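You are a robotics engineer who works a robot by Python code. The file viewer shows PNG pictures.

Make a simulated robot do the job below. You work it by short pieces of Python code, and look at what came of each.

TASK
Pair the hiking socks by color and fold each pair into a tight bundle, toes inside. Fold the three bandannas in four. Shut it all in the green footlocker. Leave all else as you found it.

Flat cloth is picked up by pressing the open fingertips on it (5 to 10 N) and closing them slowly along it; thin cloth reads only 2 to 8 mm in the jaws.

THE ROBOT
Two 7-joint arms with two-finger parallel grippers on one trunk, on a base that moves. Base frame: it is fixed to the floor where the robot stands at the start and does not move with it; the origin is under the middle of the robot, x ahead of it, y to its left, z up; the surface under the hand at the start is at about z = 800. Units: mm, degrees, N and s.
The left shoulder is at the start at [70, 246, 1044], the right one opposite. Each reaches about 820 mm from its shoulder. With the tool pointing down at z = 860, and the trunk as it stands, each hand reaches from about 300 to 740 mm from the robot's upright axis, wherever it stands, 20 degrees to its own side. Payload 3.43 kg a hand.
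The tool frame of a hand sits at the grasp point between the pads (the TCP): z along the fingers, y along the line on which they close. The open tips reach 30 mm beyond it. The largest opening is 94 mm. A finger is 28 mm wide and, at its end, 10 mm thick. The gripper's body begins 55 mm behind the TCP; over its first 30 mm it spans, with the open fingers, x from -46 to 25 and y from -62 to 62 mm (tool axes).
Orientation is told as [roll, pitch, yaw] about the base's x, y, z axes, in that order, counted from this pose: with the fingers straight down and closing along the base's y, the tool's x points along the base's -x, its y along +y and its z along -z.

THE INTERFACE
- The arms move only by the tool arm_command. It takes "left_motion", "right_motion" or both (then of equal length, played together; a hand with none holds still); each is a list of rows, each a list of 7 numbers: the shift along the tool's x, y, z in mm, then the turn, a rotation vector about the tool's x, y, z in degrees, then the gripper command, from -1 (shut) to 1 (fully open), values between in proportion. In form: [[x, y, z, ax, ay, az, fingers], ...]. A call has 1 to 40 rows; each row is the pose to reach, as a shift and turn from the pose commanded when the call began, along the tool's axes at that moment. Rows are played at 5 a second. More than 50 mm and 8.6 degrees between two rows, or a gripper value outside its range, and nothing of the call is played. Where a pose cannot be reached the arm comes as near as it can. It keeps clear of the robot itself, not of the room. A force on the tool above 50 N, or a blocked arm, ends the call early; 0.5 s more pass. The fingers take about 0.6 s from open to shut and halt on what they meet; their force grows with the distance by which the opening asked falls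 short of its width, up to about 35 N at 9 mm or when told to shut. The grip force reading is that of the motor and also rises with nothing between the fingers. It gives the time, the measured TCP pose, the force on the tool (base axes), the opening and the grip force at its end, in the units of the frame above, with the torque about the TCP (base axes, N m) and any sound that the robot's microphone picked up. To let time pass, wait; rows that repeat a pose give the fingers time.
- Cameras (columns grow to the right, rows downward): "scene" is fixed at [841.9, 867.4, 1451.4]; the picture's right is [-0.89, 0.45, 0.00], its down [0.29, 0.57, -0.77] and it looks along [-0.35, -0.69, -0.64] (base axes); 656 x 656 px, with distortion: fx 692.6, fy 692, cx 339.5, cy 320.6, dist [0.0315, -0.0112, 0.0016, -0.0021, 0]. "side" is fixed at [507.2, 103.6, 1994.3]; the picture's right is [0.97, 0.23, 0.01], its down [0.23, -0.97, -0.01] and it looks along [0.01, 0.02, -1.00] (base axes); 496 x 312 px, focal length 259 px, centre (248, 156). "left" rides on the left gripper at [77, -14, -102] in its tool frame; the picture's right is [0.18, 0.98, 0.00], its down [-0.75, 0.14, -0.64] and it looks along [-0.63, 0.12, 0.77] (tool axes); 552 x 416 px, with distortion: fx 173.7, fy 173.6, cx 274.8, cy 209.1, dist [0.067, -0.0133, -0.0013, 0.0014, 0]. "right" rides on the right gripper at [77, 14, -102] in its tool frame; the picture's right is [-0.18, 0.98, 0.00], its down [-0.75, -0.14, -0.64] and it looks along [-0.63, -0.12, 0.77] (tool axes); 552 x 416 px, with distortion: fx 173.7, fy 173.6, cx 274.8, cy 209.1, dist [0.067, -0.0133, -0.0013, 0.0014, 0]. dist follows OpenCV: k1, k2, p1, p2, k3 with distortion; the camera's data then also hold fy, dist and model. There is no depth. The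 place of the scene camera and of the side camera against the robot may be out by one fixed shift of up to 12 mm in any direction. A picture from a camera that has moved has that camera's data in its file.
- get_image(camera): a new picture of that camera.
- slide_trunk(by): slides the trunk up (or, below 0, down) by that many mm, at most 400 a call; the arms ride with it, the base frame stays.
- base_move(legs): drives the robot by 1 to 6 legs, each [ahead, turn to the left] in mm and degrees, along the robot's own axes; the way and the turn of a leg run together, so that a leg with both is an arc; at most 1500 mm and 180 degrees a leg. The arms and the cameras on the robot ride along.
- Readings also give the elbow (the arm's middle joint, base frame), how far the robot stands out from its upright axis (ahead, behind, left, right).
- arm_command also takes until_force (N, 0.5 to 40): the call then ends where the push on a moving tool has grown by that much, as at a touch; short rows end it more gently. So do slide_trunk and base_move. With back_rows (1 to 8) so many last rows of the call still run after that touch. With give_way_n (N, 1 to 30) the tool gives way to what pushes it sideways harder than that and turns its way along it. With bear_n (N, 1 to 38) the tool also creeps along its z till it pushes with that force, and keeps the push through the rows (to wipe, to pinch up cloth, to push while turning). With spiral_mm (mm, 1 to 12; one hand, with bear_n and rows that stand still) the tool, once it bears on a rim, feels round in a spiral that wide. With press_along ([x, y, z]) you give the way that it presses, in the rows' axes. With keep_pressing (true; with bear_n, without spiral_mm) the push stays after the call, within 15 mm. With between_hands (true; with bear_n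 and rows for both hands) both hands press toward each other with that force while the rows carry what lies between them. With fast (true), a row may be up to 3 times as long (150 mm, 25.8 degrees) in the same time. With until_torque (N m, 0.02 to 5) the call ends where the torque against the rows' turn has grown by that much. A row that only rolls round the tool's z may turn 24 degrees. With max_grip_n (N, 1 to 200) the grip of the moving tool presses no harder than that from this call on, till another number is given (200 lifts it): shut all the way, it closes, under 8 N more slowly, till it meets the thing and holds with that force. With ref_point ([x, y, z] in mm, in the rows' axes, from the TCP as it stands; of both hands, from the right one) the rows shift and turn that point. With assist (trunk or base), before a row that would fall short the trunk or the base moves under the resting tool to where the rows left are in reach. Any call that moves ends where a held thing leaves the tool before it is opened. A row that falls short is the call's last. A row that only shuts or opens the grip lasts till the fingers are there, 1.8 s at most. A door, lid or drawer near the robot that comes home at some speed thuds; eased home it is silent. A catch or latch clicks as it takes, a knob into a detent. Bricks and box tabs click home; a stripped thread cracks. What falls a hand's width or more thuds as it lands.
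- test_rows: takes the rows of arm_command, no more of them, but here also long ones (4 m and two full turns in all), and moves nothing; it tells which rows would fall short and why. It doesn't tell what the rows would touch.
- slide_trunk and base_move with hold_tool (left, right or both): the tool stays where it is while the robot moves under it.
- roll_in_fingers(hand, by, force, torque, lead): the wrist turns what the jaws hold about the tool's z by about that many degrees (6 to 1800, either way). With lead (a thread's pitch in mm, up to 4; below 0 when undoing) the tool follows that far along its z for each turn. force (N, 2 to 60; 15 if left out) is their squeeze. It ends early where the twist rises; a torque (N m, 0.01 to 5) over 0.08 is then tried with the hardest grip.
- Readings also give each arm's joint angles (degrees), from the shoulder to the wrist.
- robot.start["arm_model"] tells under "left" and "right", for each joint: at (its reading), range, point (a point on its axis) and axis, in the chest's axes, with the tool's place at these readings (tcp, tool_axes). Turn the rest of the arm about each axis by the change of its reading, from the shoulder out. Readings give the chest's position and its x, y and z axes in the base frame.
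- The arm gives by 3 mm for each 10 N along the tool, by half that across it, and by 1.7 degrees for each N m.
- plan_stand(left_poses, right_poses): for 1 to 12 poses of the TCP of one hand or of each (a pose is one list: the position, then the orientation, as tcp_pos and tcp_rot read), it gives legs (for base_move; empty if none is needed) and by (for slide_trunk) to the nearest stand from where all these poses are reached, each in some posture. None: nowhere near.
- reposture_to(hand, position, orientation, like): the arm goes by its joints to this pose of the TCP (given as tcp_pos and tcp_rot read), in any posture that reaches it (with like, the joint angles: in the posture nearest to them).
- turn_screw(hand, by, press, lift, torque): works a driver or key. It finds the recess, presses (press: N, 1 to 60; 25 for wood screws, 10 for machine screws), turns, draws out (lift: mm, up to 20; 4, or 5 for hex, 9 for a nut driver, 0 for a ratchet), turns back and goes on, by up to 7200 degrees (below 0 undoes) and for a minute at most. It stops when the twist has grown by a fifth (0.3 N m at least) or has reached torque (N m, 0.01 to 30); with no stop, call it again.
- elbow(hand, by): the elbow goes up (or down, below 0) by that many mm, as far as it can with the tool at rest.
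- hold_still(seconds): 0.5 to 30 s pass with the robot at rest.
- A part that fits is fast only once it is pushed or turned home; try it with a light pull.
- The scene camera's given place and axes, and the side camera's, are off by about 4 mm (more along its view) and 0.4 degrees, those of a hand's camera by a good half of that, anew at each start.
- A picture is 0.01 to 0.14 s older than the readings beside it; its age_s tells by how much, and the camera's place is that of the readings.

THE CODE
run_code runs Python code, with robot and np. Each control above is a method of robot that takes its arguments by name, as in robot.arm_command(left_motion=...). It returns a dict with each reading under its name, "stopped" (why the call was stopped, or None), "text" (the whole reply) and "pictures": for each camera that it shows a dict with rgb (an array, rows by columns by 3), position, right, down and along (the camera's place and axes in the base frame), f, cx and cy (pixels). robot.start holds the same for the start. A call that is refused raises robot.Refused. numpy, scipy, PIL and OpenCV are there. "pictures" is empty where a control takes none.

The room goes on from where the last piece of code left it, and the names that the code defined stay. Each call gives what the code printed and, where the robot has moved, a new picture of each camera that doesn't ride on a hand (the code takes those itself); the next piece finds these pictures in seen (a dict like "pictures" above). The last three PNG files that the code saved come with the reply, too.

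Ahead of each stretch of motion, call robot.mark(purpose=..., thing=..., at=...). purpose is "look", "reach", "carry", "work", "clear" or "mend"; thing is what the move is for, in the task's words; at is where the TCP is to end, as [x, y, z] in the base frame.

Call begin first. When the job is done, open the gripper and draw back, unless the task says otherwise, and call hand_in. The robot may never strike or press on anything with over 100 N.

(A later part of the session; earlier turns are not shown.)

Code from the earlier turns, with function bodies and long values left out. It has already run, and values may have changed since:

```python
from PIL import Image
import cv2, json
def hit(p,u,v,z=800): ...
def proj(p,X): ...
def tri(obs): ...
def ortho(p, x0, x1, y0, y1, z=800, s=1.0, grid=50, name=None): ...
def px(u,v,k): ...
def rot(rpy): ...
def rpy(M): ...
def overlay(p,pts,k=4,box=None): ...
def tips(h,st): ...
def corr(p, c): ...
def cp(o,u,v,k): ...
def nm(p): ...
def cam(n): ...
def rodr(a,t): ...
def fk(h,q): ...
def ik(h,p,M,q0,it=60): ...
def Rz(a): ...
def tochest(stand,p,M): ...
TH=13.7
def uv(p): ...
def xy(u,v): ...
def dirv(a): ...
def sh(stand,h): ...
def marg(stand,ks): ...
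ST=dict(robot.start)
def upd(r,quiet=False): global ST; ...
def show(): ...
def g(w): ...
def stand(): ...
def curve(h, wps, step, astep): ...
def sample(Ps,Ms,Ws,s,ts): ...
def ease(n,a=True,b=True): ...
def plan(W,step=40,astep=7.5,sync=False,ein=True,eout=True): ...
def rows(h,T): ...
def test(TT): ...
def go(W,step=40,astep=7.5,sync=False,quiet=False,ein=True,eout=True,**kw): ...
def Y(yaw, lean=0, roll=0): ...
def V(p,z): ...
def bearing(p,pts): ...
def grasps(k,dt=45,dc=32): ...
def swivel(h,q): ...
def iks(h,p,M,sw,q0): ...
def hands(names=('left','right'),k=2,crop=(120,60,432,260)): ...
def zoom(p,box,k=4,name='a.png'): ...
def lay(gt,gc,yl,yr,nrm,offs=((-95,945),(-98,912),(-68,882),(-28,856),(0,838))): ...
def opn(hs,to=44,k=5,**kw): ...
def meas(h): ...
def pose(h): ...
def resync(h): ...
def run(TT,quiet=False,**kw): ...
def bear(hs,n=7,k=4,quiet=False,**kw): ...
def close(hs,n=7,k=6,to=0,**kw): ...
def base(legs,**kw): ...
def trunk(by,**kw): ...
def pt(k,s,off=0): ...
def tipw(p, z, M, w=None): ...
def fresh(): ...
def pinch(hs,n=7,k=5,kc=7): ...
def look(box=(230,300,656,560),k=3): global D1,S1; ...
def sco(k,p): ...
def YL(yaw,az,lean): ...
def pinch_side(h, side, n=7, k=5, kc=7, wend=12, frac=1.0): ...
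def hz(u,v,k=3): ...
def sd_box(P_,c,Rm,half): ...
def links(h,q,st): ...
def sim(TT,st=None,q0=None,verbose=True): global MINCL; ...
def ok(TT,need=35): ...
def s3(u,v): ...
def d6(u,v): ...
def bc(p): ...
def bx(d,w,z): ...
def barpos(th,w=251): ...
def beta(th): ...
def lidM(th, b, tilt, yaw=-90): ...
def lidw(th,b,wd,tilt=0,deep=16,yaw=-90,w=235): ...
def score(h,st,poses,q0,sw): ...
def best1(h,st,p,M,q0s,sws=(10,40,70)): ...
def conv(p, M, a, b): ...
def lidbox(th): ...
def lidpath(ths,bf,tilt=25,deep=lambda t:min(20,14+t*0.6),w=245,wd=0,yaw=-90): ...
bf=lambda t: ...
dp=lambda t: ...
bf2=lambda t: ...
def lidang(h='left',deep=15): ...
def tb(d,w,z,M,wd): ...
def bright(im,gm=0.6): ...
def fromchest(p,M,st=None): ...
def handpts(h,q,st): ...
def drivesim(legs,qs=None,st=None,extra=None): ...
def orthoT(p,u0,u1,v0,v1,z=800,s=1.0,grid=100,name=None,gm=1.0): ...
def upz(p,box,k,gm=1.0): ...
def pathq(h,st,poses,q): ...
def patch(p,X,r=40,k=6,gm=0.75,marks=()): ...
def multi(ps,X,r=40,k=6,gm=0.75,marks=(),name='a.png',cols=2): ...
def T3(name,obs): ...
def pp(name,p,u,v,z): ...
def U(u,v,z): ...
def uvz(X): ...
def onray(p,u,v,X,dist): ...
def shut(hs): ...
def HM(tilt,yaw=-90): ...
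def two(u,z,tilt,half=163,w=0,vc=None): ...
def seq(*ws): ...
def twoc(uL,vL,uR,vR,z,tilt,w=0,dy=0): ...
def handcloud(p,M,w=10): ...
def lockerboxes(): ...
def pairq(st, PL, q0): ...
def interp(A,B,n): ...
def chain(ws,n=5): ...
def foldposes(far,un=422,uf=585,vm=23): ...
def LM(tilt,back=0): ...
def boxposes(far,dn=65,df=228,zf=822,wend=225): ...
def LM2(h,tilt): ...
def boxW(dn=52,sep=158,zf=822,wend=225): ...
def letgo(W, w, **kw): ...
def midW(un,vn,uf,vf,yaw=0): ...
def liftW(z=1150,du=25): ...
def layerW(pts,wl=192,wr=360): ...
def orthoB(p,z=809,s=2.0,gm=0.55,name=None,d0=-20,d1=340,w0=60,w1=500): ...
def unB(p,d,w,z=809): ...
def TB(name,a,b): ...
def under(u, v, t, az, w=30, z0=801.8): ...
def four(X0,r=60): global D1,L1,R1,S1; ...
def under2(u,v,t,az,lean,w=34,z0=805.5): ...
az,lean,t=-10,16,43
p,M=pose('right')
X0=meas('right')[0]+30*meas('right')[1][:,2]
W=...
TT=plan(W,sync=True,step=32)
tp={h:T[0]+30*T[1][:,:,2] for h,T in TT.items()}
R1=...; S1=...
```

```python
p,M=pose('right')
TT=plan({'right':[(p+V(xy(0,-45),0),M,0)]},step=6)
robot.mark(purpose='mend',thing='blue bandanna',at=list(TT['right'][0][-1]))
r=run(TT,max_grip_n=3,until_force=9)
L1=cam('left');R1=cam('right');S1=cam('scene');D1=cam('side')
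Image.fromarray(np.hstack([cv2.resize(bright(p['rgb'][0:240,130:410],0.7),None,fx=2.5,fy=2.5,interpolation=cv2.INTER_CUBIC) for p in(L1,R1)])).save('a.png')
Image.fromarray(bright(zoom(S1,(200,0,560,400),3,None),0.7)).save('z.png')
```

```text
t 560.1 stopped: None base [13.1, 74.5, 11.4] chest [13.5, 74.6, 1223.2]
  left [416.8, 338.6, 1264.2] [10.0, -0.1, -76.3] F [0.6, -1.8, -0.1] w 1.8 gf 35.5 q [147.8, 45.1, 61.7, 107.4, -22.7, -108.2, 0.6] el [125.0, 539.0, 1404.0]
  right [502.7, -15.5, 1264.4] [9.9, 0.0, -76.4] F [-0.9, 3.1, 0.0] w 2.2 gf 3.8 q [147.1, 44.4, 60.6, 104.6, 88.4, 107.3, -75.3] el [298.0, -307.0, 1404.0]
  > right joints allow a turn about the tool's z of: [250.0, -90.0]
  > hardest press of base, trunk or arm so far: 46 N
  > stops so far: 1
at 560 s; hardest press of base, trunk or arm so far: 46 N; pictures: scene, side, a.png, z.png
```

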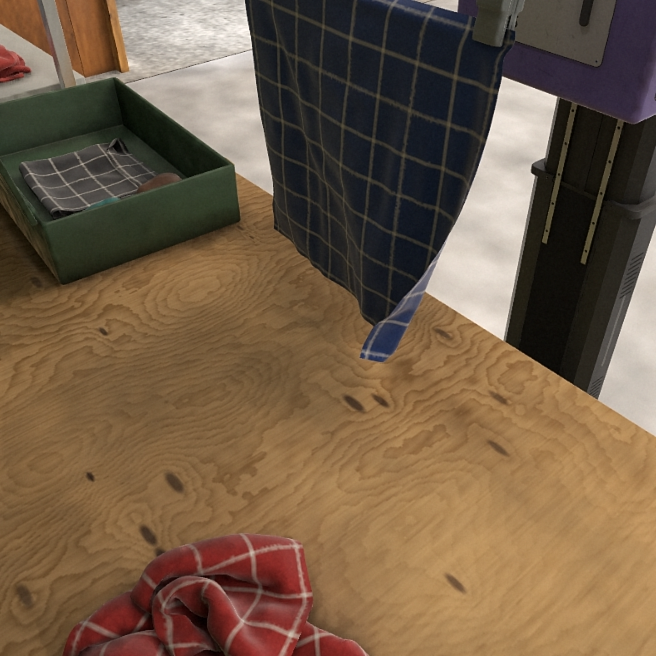

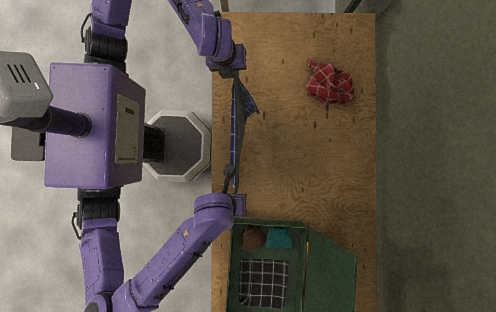

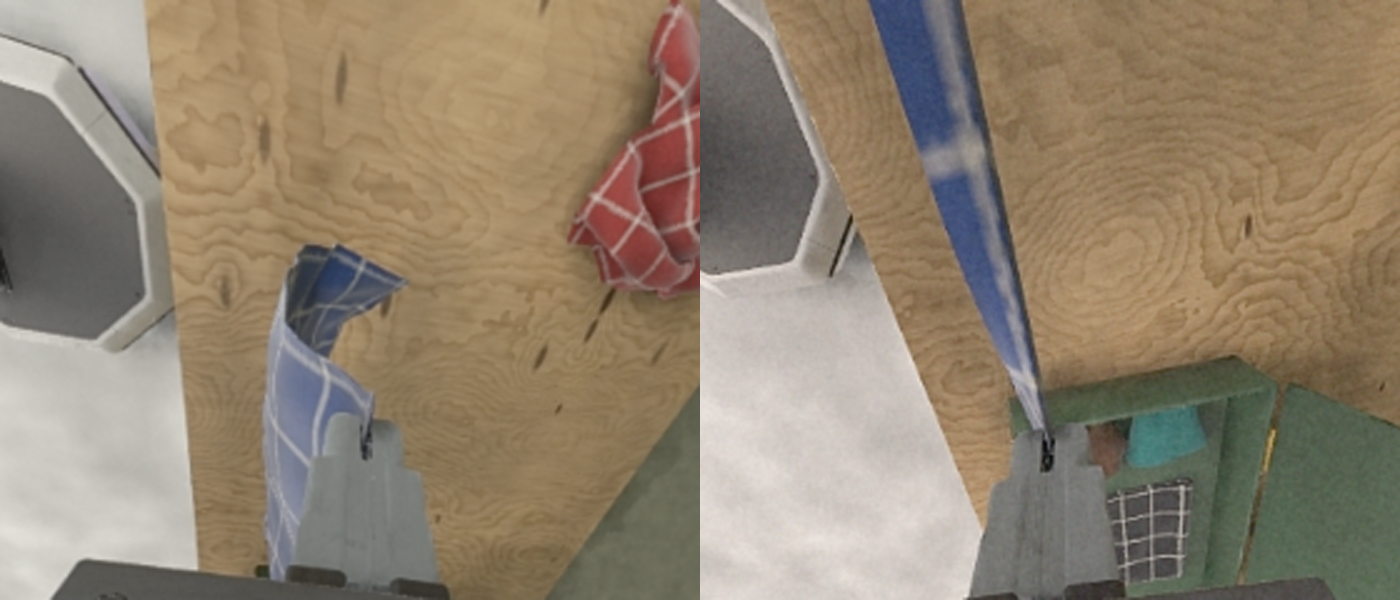

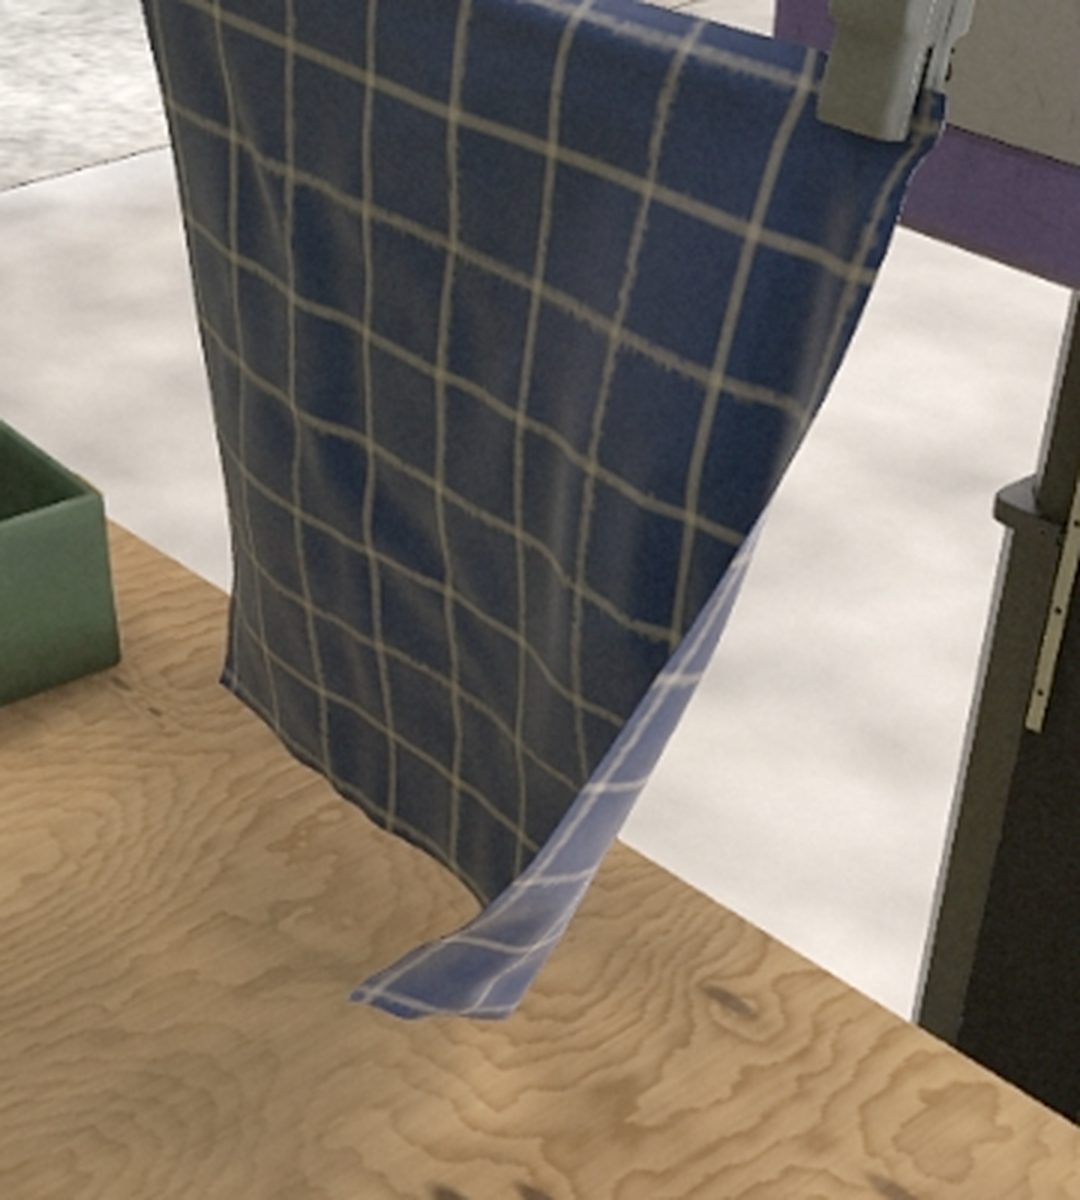

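```python
L1=cam('left');R1=cam('right');S1=cam('scene');D1=cam('side')
Image.fromarray(np.hstack([cv2.resize(bright(p['rgb'][0:240,130:410],0.7),None,fx=2.5,fy=2.5,interpolation=cv2.INTER_CUBIC) for p in(L1,R1)])).save('a.png')
Image.fromarray(bright(zoom(S1,(200,0,560,400),2,None),0.7)).save('z.png')
```

```text
at 564 s; hardest press of base, trunk or arm so far: 46 N; pictures: a.png, z.png
```

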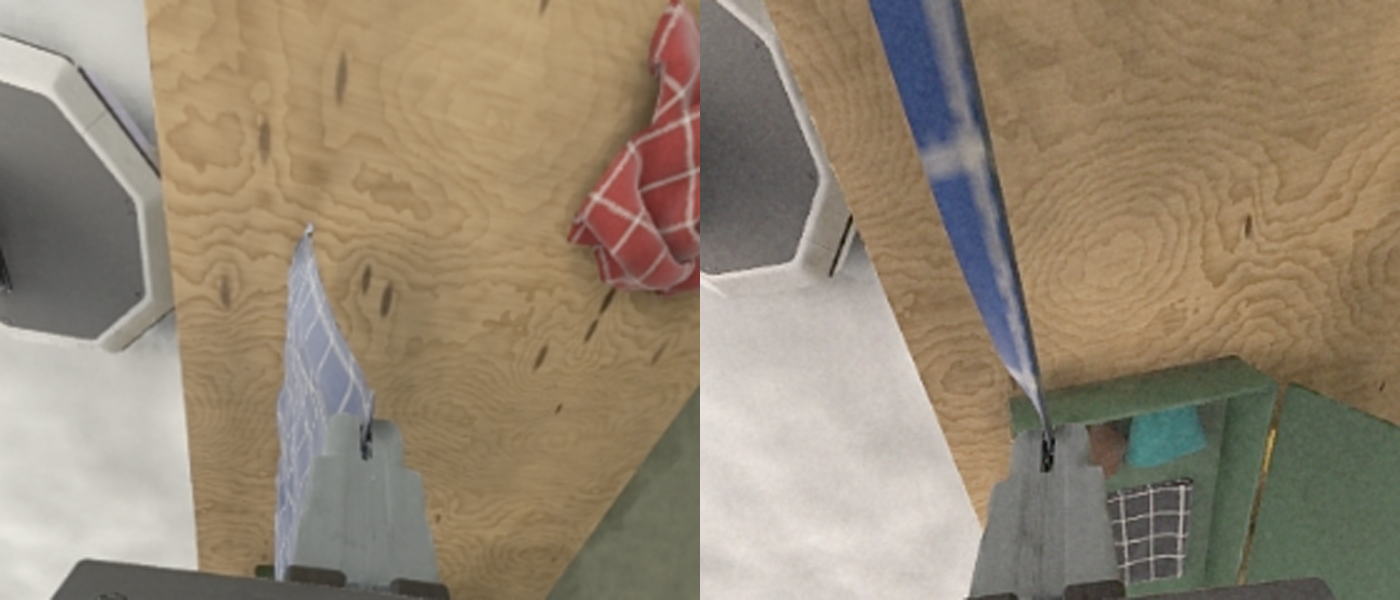

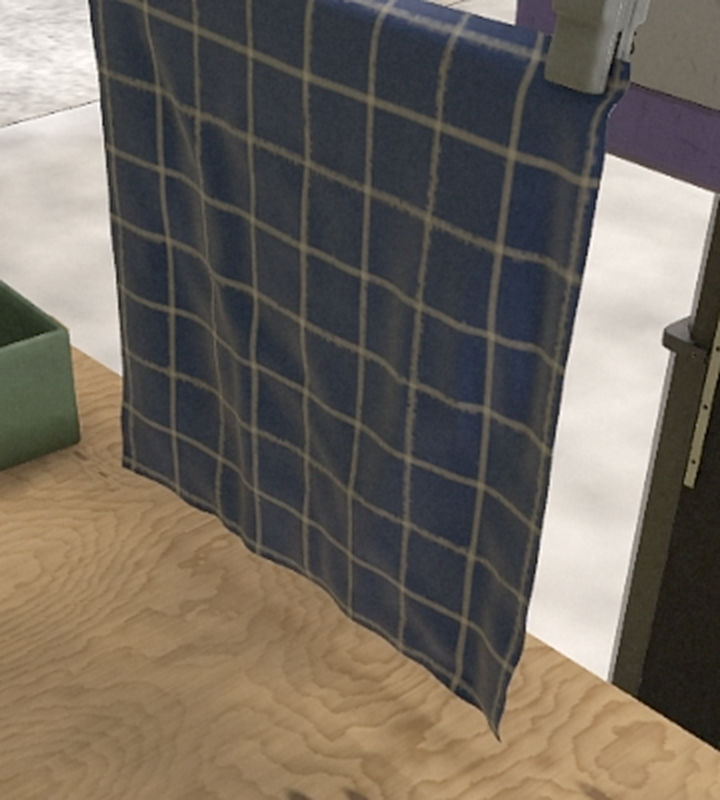

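```python
VC=50;hf=179
W=seq(two(425,1228,8,hf),two(388,1214,7,hf),two(438,1194,12,hf),two(500,1160,16,hf),two(572,1110,22,hf),two(638,1054,27,hf),two(698,992,32,hf),two(750,910,36,hf))
TT=plan(W,step=28,sync=True)
if ok(TT):
    robot.mark(purpose='work',thing='blue bandanna (lay flat)',at=list(W['right'][-1][0]))
    r=run(TT,max_grip_n=200)
    S1=cam('scene');D1=cam('side')
    a=orthoT(S1,360,820,-230,330,z=802,s=1.8,grid=50,name='a.png',gm=0.7)
    orthoT(D1,360,820,-230,330,z=802,s=1.8,grid=50,name='z.png',gm=0.7)
```

```text
left n 23 maxerr 0.2 qend [  97.   27.   55.   74. -100.  -47.  -10.] qmin [  97.   27.   55.   74. -100. -110.  -10.] qmax [157.  53.  62. 127. -15. -47.  11.] clear postL 138 elbow end [ 275.  492. 1238.]
right n 23 maxerr 0.3 qend [ 95.  24.  57.  69.  61.  44. -42.] qmin [ 95.  24.  56.  69.  61.  44. -74.] qmax [154.  55.  63. 125.  91. 111. -42.] clear locker 163 elbow end [ 419. -193. 1232.]
TEST every row is in reach
t 568.7 stopped: None base [13.1, 74.5, 11.4] chest [13.4, 74.5, 1223.2]
  left [657.1, 395.9, 933.9] [36.1, 0.0, -76.3] F [0.2, 1.1, -0.1] w 1.8 gf 35.1 q [96.1, 27.9, 56.6, 74.3, -100.7, -48.0, -9.5] el [273.0, 494.0, 1235.0]
  right [742.2, 48.3, 934.5] [35.9, 0.0, -76.3] F [-0.4, 0.3, 0.4] w 2.2 gf 34.7 q [95.4, 23.9, 56.2, 68.5, 61.8, 44.1, -42.1] el [419.0, -192.0, 1233.0]
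  > left joints allow a turn about the tool's z of: [160.0, -190.0]
  > right joints allow a turn about the tool's z of: [260.0, -130.0]
  > hardest press of base, trunk or arm so far: 46 N
  > stops so far: 1
at 569 s; hardest press of base, trunk or arm so far: 46 N; pictures: scene, side, a.png, z.png
```

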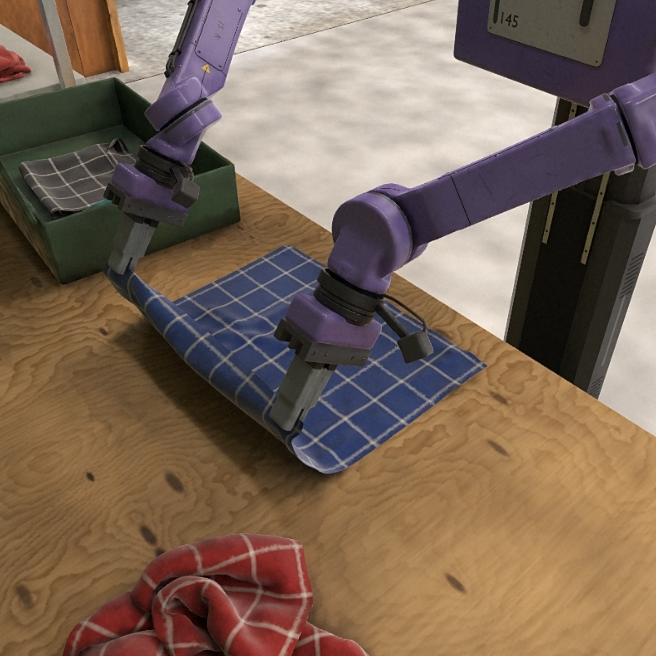

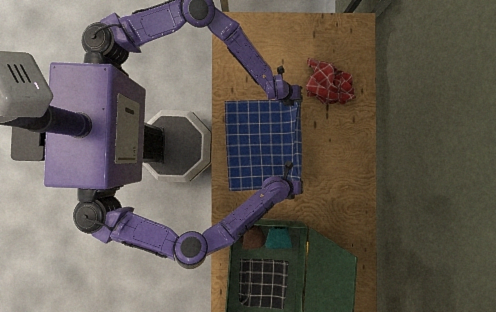

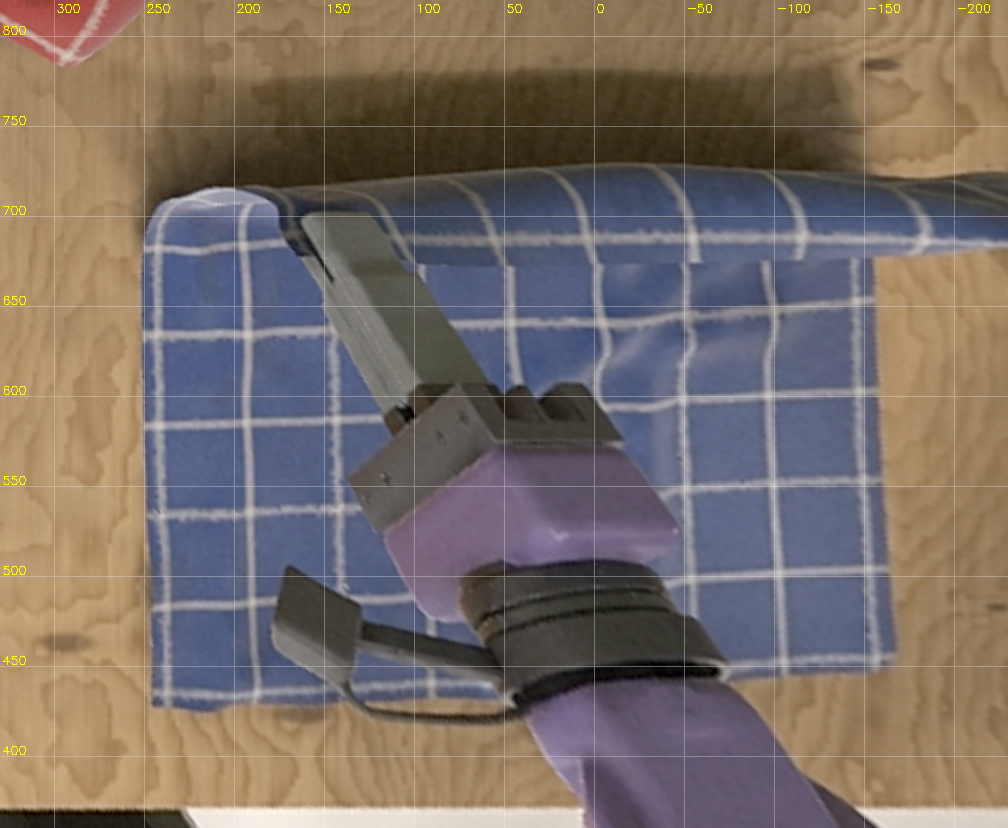

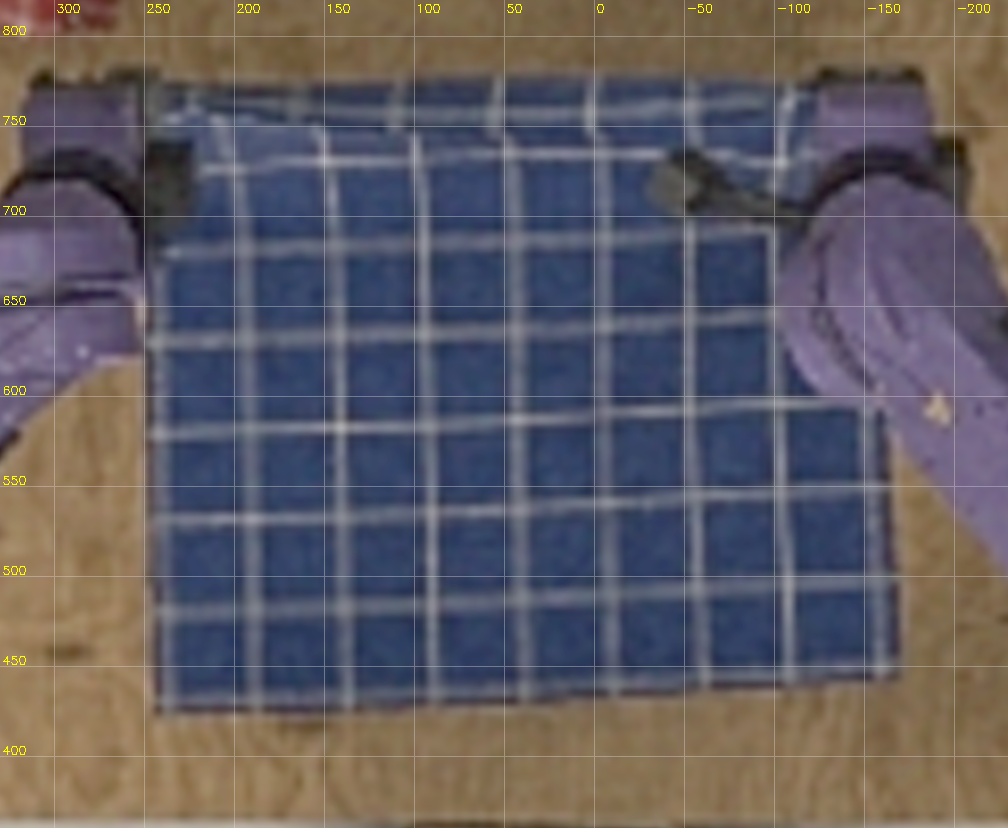

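```python
W=seq(twoc(706,227,712,-131,936,34),twoc(620,224,638,-134,948,34),twoc(535,221,563,-136,910,40),twoc(480,219,514,-137,858,46),twoc(455,218,491,-138,825,48,dy=3))
TT=plan(W,step=28,sync=True)
if ok(TT):
    robot.mark(purpose='work',thing='blue bandanna (first fold)',at=list(W['right'][-1][0]))
    r=run(TT)
    S1=cam('scene');D1=cam('side');L1=cam('left');R1=cam('right')
    a=orthoT(S1,380,700,-230,300,z=804,s=2.2,grid=50,name='a.png',gm=0.7)
    Image.fromarray(np.hstack([cv2.resize(bright(p['rgb'][0:240,130:410],0.7),None,fx=2.5,fy=2.5,interpolation=cv2.INTER_CUBIC) for p in(L1,R1)])).save('b.png')
```

```text
left n 15 maxerr 0.2 qend [  83.   42.   43.  129. -152.  -93.   66.] qmin [  83.   29.   43.   78. -152.  -93.   -9.] qmax [109.  47.  57. 131. -99. -50.  66.] clear table 83 elbow end [ 217.  550. 1173.]
right n 15 maxerr 0.2 qend [ 92.  44.  37. 124. -21.  75.   9.] qmin [ 92.  25.  37.  72. -21.  45. -41.] qmax [111.  47.  56. 125.  61.  75.   9.] clear table 81 elbow end [ 384. -295. 1206.]
TEST every row is in reach
t 572.4 stopped: None base [13.1, 74.5, 11.4] chest [13.4, 74.4, 1224.5]
  left [368.6, 314.2, 845.2] [47.8, -2.3, -74.4] F [0.9, 1.1, 0.1] w 1.8 gf 34.7 q [81.4, 43.2, 44.0, 129.1, -152.9, -93.1, 64.2] el [212.0, 553.0, 1170.0]
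  right [487.6, -23.3, 845.4] [48.0, -2.2, -74.3] F [-0.3, -0.1, 0.6] w 2.2 gf 35.0 q [90.9, 44.8, 37.9, 123.9, -21.5, 75.2, 8.7] el [382.0, -297.0, 1205.0]
  > left joints allow a turn about the tool's z of: [180.0, -130.0]
  > right joints allow a turn about the tool's z of: [230.0, -170.0]
  > hardest press of base, trunk or arm so far: 46 N
  > stops so far: 1
at 572 s; hardest press of base, trunk or arm so far: 46 N; pictures: scene, side, a.png, b.png
```

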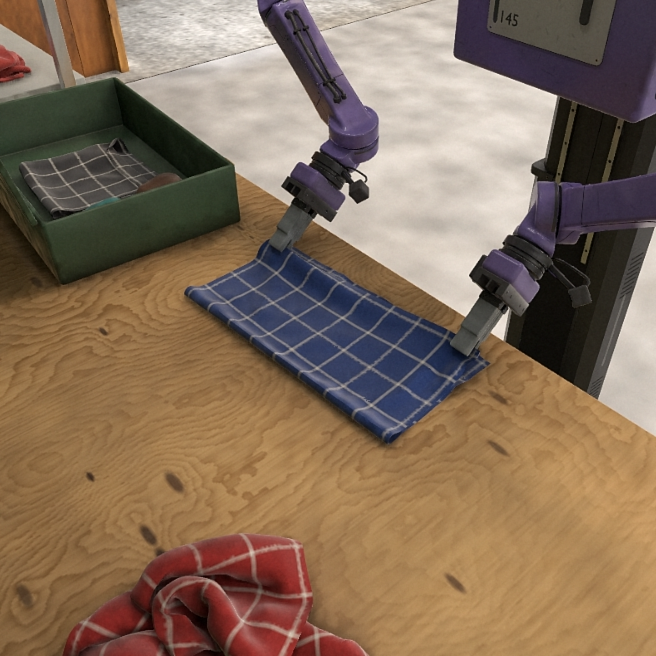

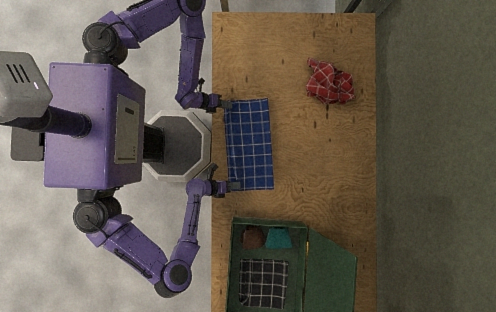

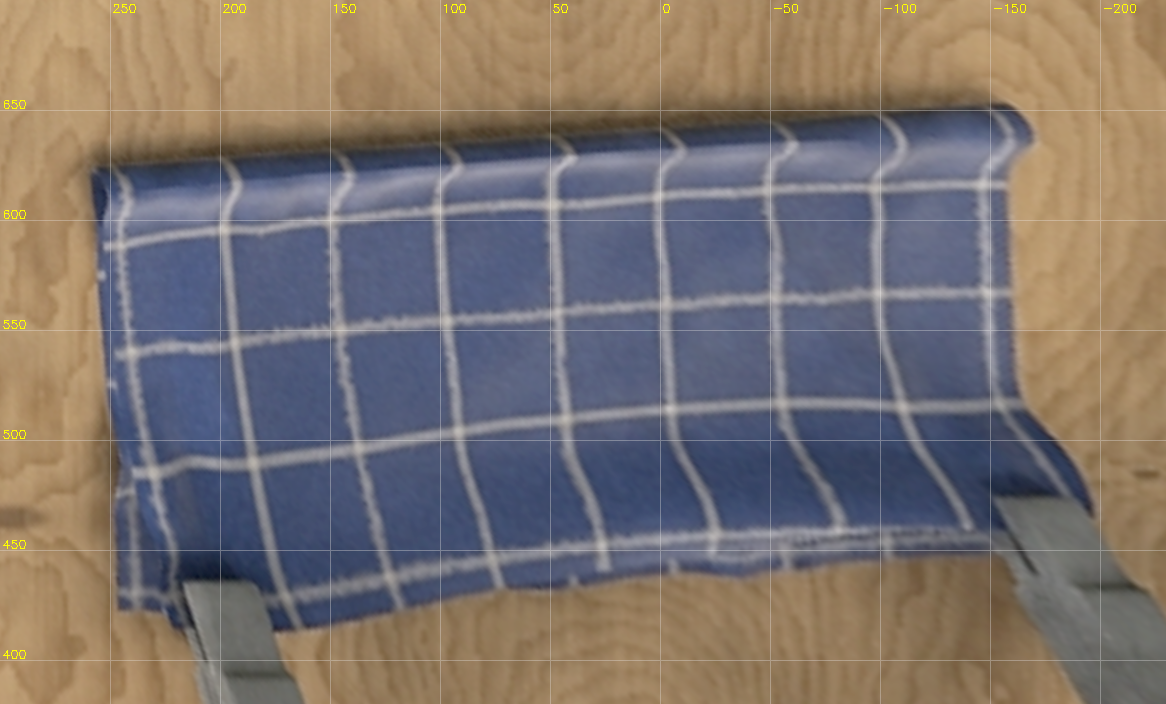

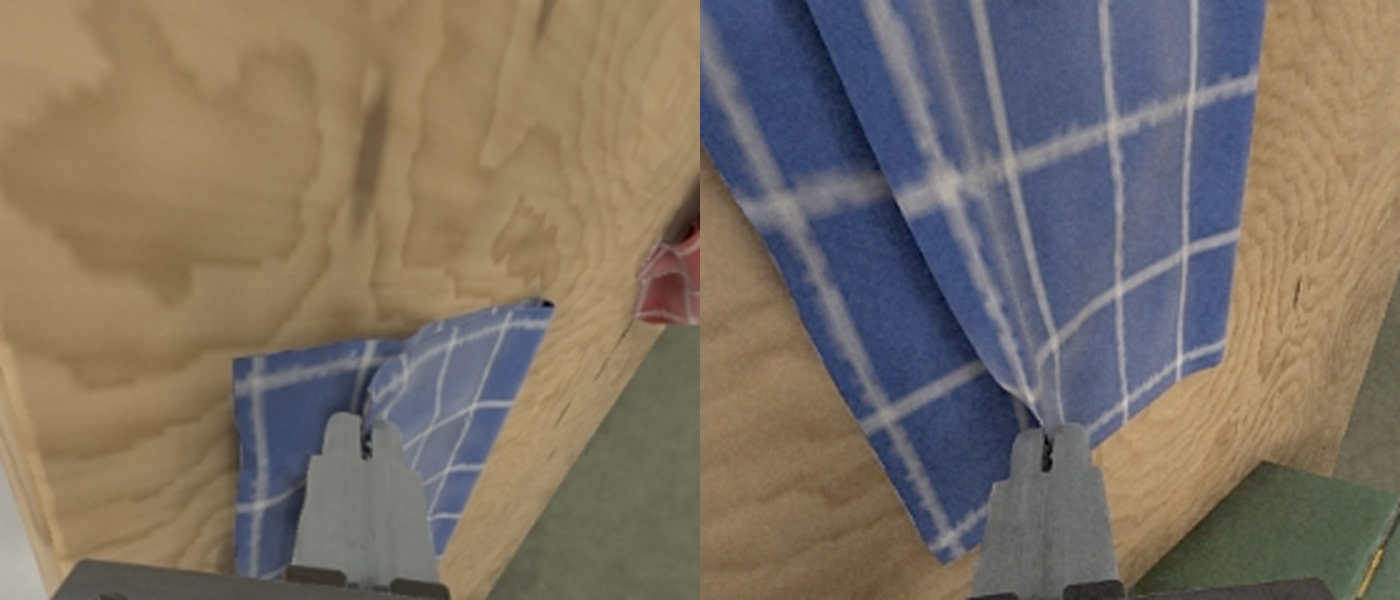

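```python
import inspect
from PIL import Image
S1=cam('scene');D1=cam('side')
Image.fromarray(S1['rgb']).resize((1312,1312),Image.LANCZOS).save('s.png')
Image.fromarray(D1['rgb']).resize((1488,936),Image.LANCZOS).save('d.png')
hands()
```

```text
at 572 s; hardest press of base, trunk or arm so far: 46 N; pictures: s.png, d.png, h.png
```

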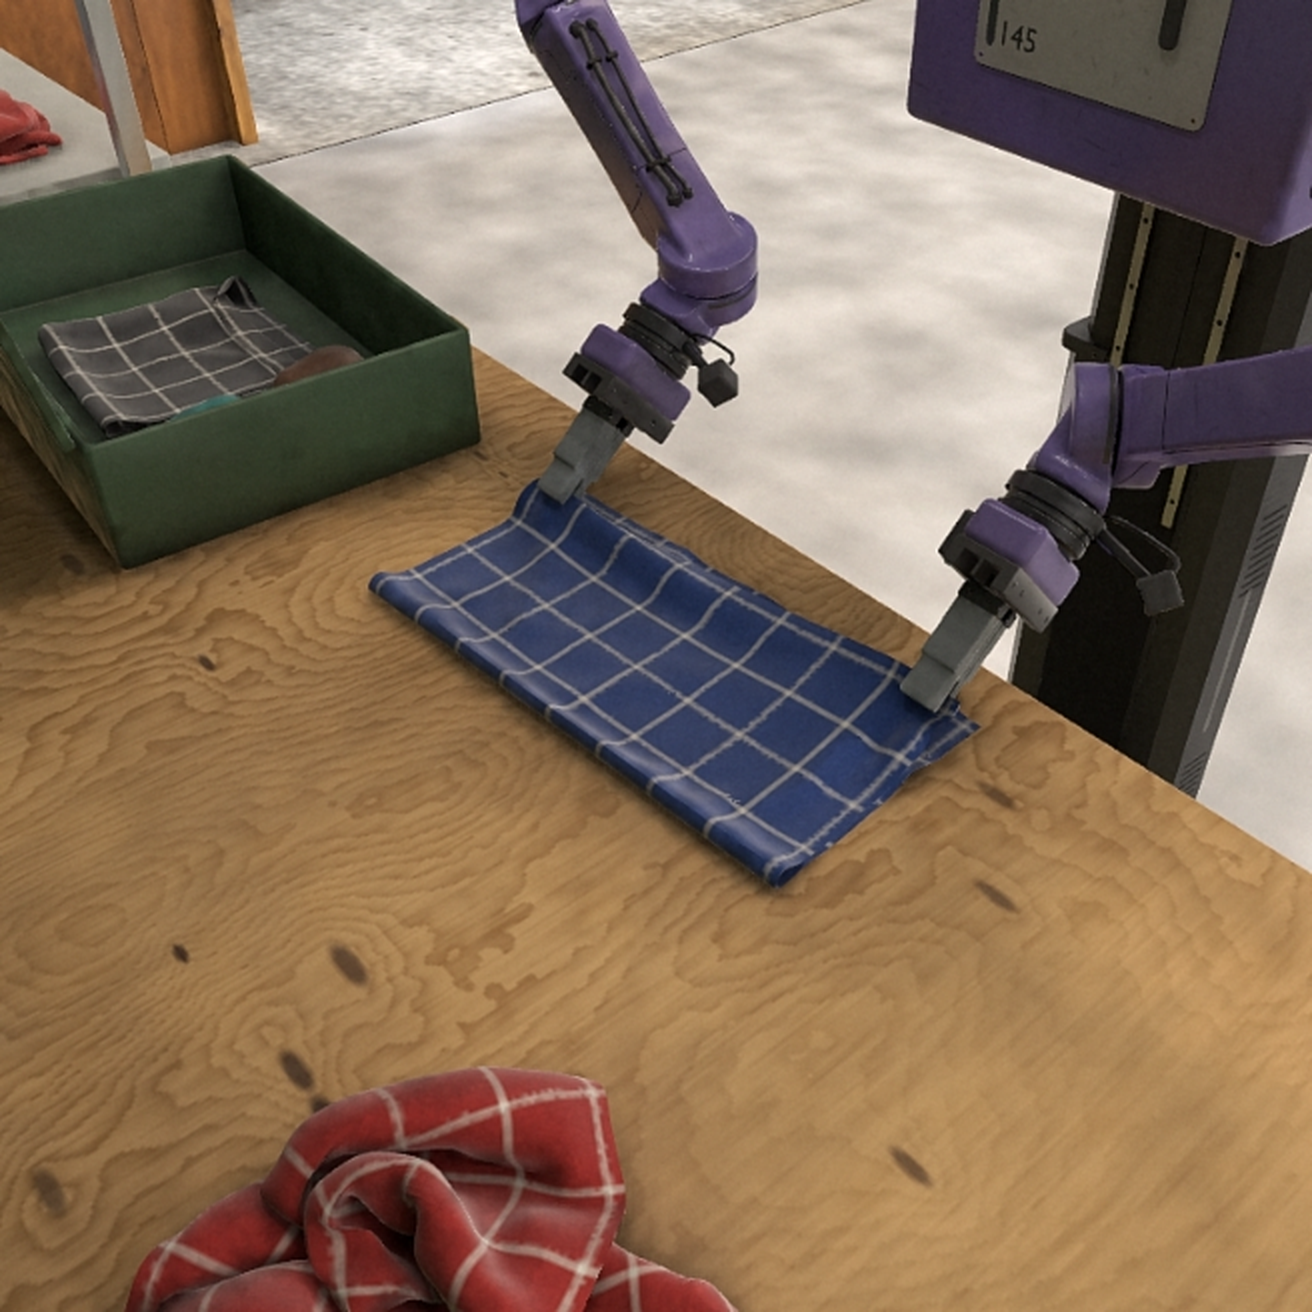

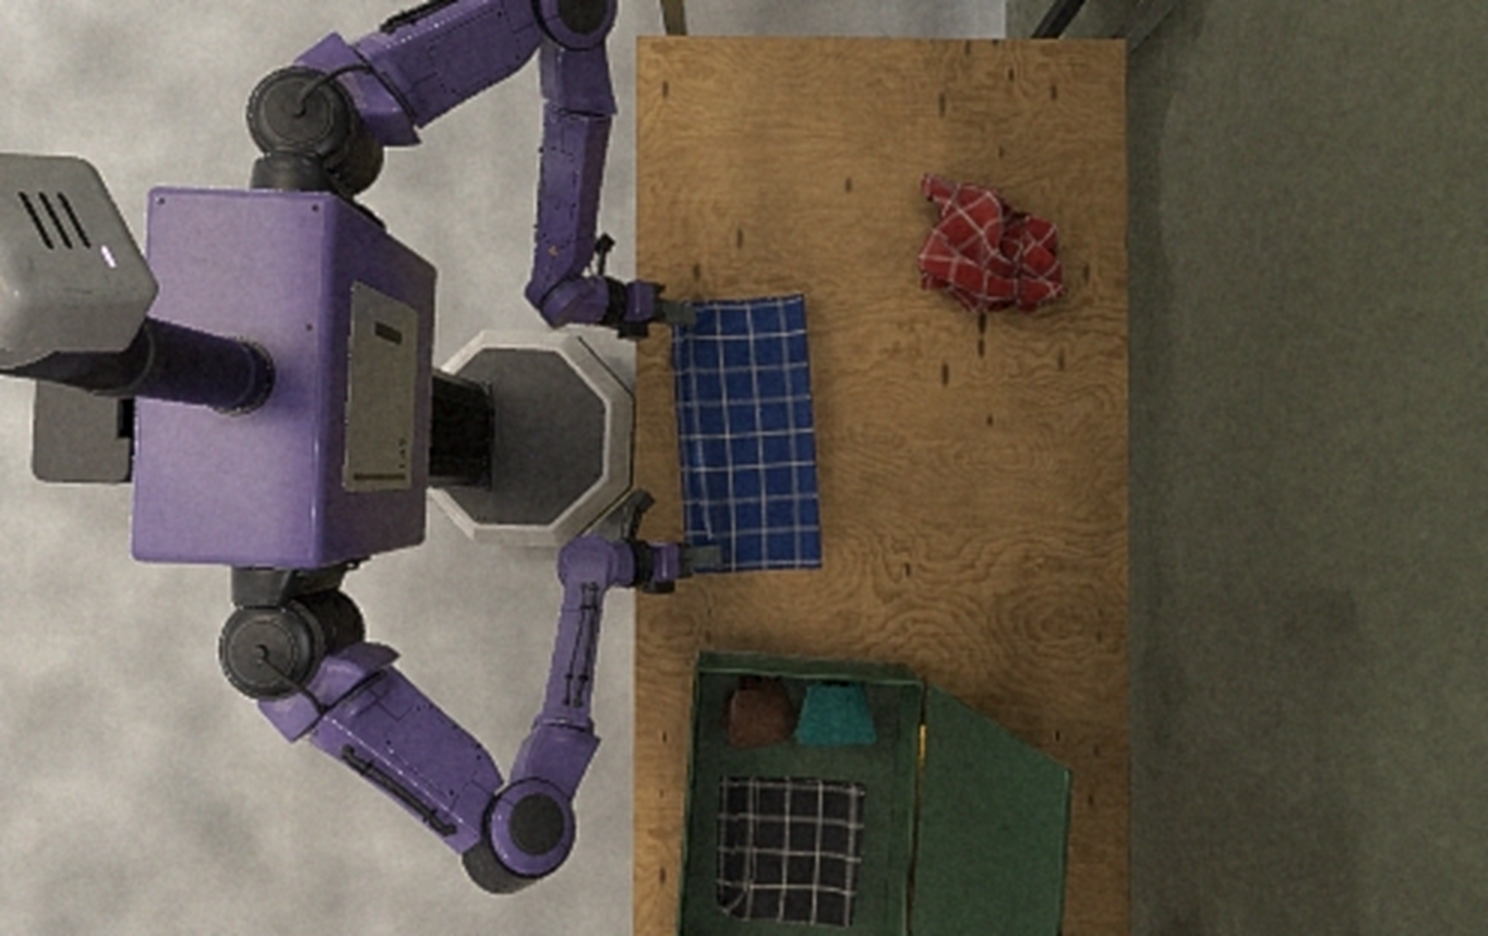

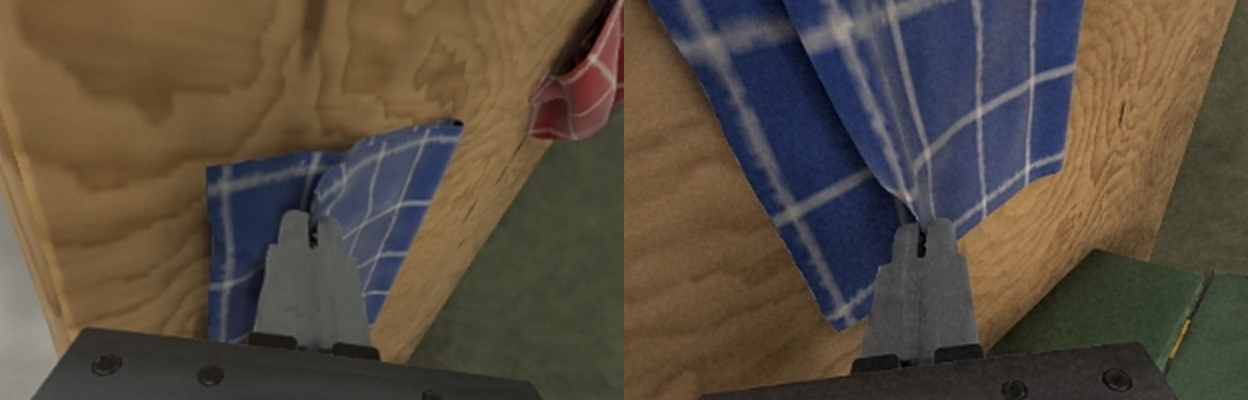

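```python
W=midW(435,39,620,48,yaw=2.9)
W={h:w[:4] for h,w in W.items()}
TT=letgo(W,24,sync=True,step=36)
print(pairq(stand(),{h:list(zip(T[0],T[1])) for h,T in TT.items()},{h:np.array(ST[h+'_joint angles']) for h in TT})[:4])
if ok(TT):
    robot.mark(purpose='reach',thing='blue bandanna, middle of the folded strip',at=[float(x) for x in W['right'][-1][0]])
    run(TT)
    S1=cam('scene');D1=cam('side')
    a=orthoT(S1,380,720,-220,320,z=803,s=2,grid=50,gm=0.7);b=orthoT(D1,380,720,-220,320,z=803,s=2,grid=50,gm=0.7)
    print(a.shape)
    Image.fromarray(np.hstack([a,b]) if a.shape[0]>a.shape[1] else np.vstack([a,b])).save('o.png')
    hands(k=2,crop=(60,0,492,300))
```

```text
(0.5, 7, 47, (107, 'right', 'front'))
left n 20 maxerr 0.5 qend [  84.    3.   70.   54.  -61.  -82. -100.] qmin [  81.    3.   44.   54. -153.  -93. -100.] qmax [104.  47.  70. 137. -61. -69.  64.] clear table 83 elbow end [ 318.  376. 1185.]
right n 20 maxerr 0.5 qend [ 107.   11.   49.  106.   80.   58. -113.] qmin [  91.   11.   38.  106.  -21.   57. -113.] qmax [116.  49.  49. 131.  80.  75.   9.] clear table 80 elbow end [ 413. -128. 1288.]
TEST every row is in reach
t 577.5 stopped: None base [13.1, 74.5, 11.4] chest [13.3, 74.7, 1222.7]
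  left [587.6, 200.5, 884.8] [-0.1, 1.9, -163.6] F [0.2, 0.8, 0.4] w 43.9 gf 0.1 q [84.2, 3.4, 70.4, 54.2, -61.1, -82.3, -100.1] el [318.0, 376.0, 1183.0]
  right [414.5, 133.4, 885.5] [0.1, -2.0, 16.5] F [0.5, -1.0, -0.6] w 42.8 gf 0.0 q [106.0, 11.5, 49.8, 106.2, 78.8, 59.0, -112.9] el [414.0, -132.0, 1284.0]
  > left joints allow a turn about the tool's z of: [70.0, -300.0]
  > right joints allow a turn about the tool's z of: [360.0, -60.0]
  > hardest press of base, trunk or arm so far: 46 N
  > stops so far: 1
(680, 1080, 3)
at 577 s; hardest press of base, trunk or arm so far: 46 N; pictures: scene, side, o.png, h.png
```

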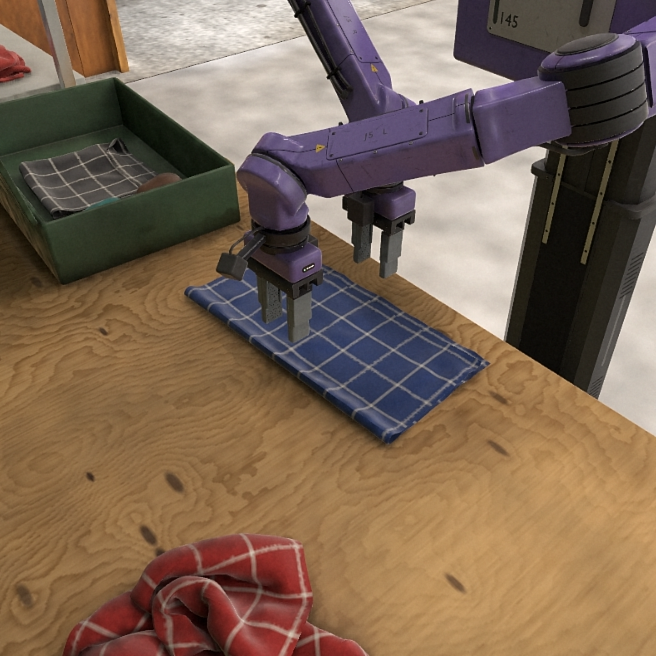

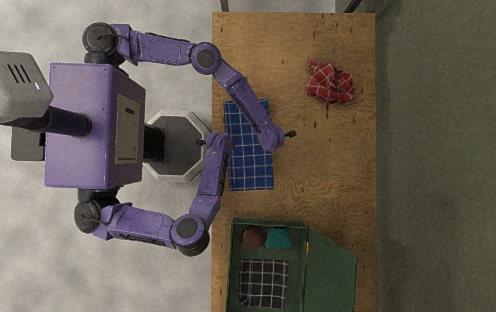

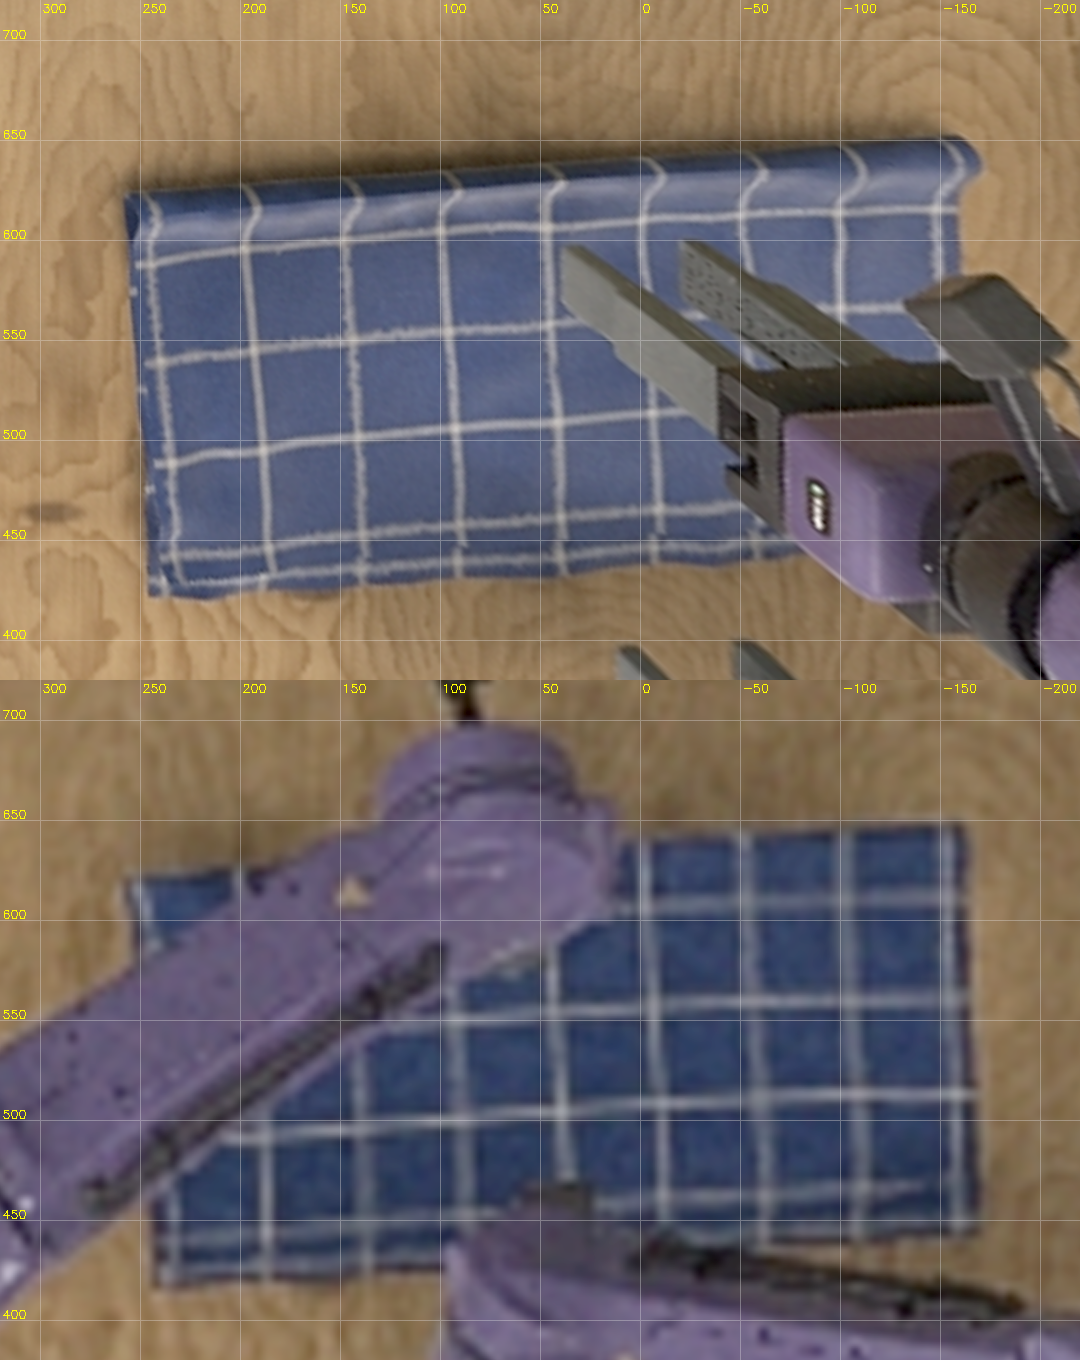

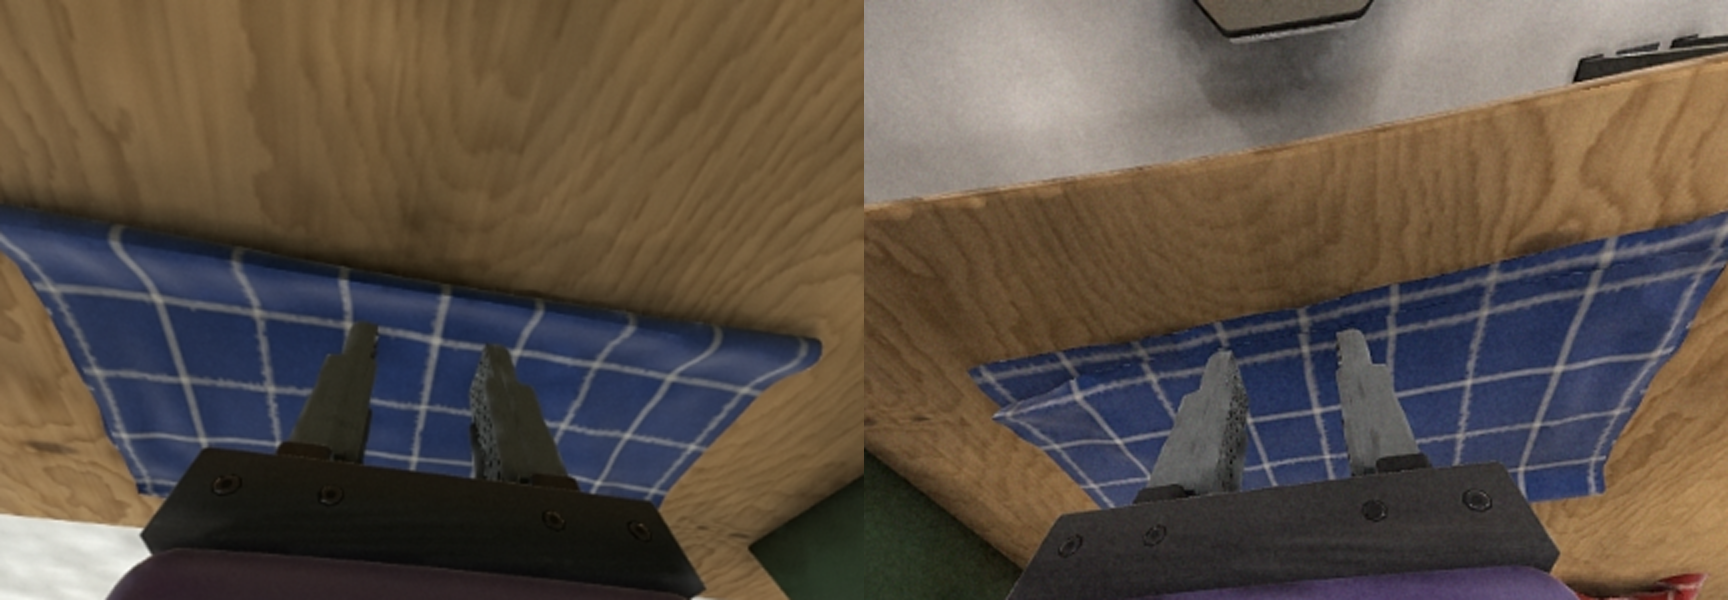

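```python
a=orthoT(R1,400,500,-60,140,z=802,s=6,grid=20,gm=0.6);b=orthoT(L1,570,670,-52,148,z=808,s=6,grid=20,gm=0.6)
Image.fromarray(np.vstack([b,a])).save('o.png')
```

```text
at 577 s; hardest press of base, trunk or arm so far: 46 N; pictures: o.png
```

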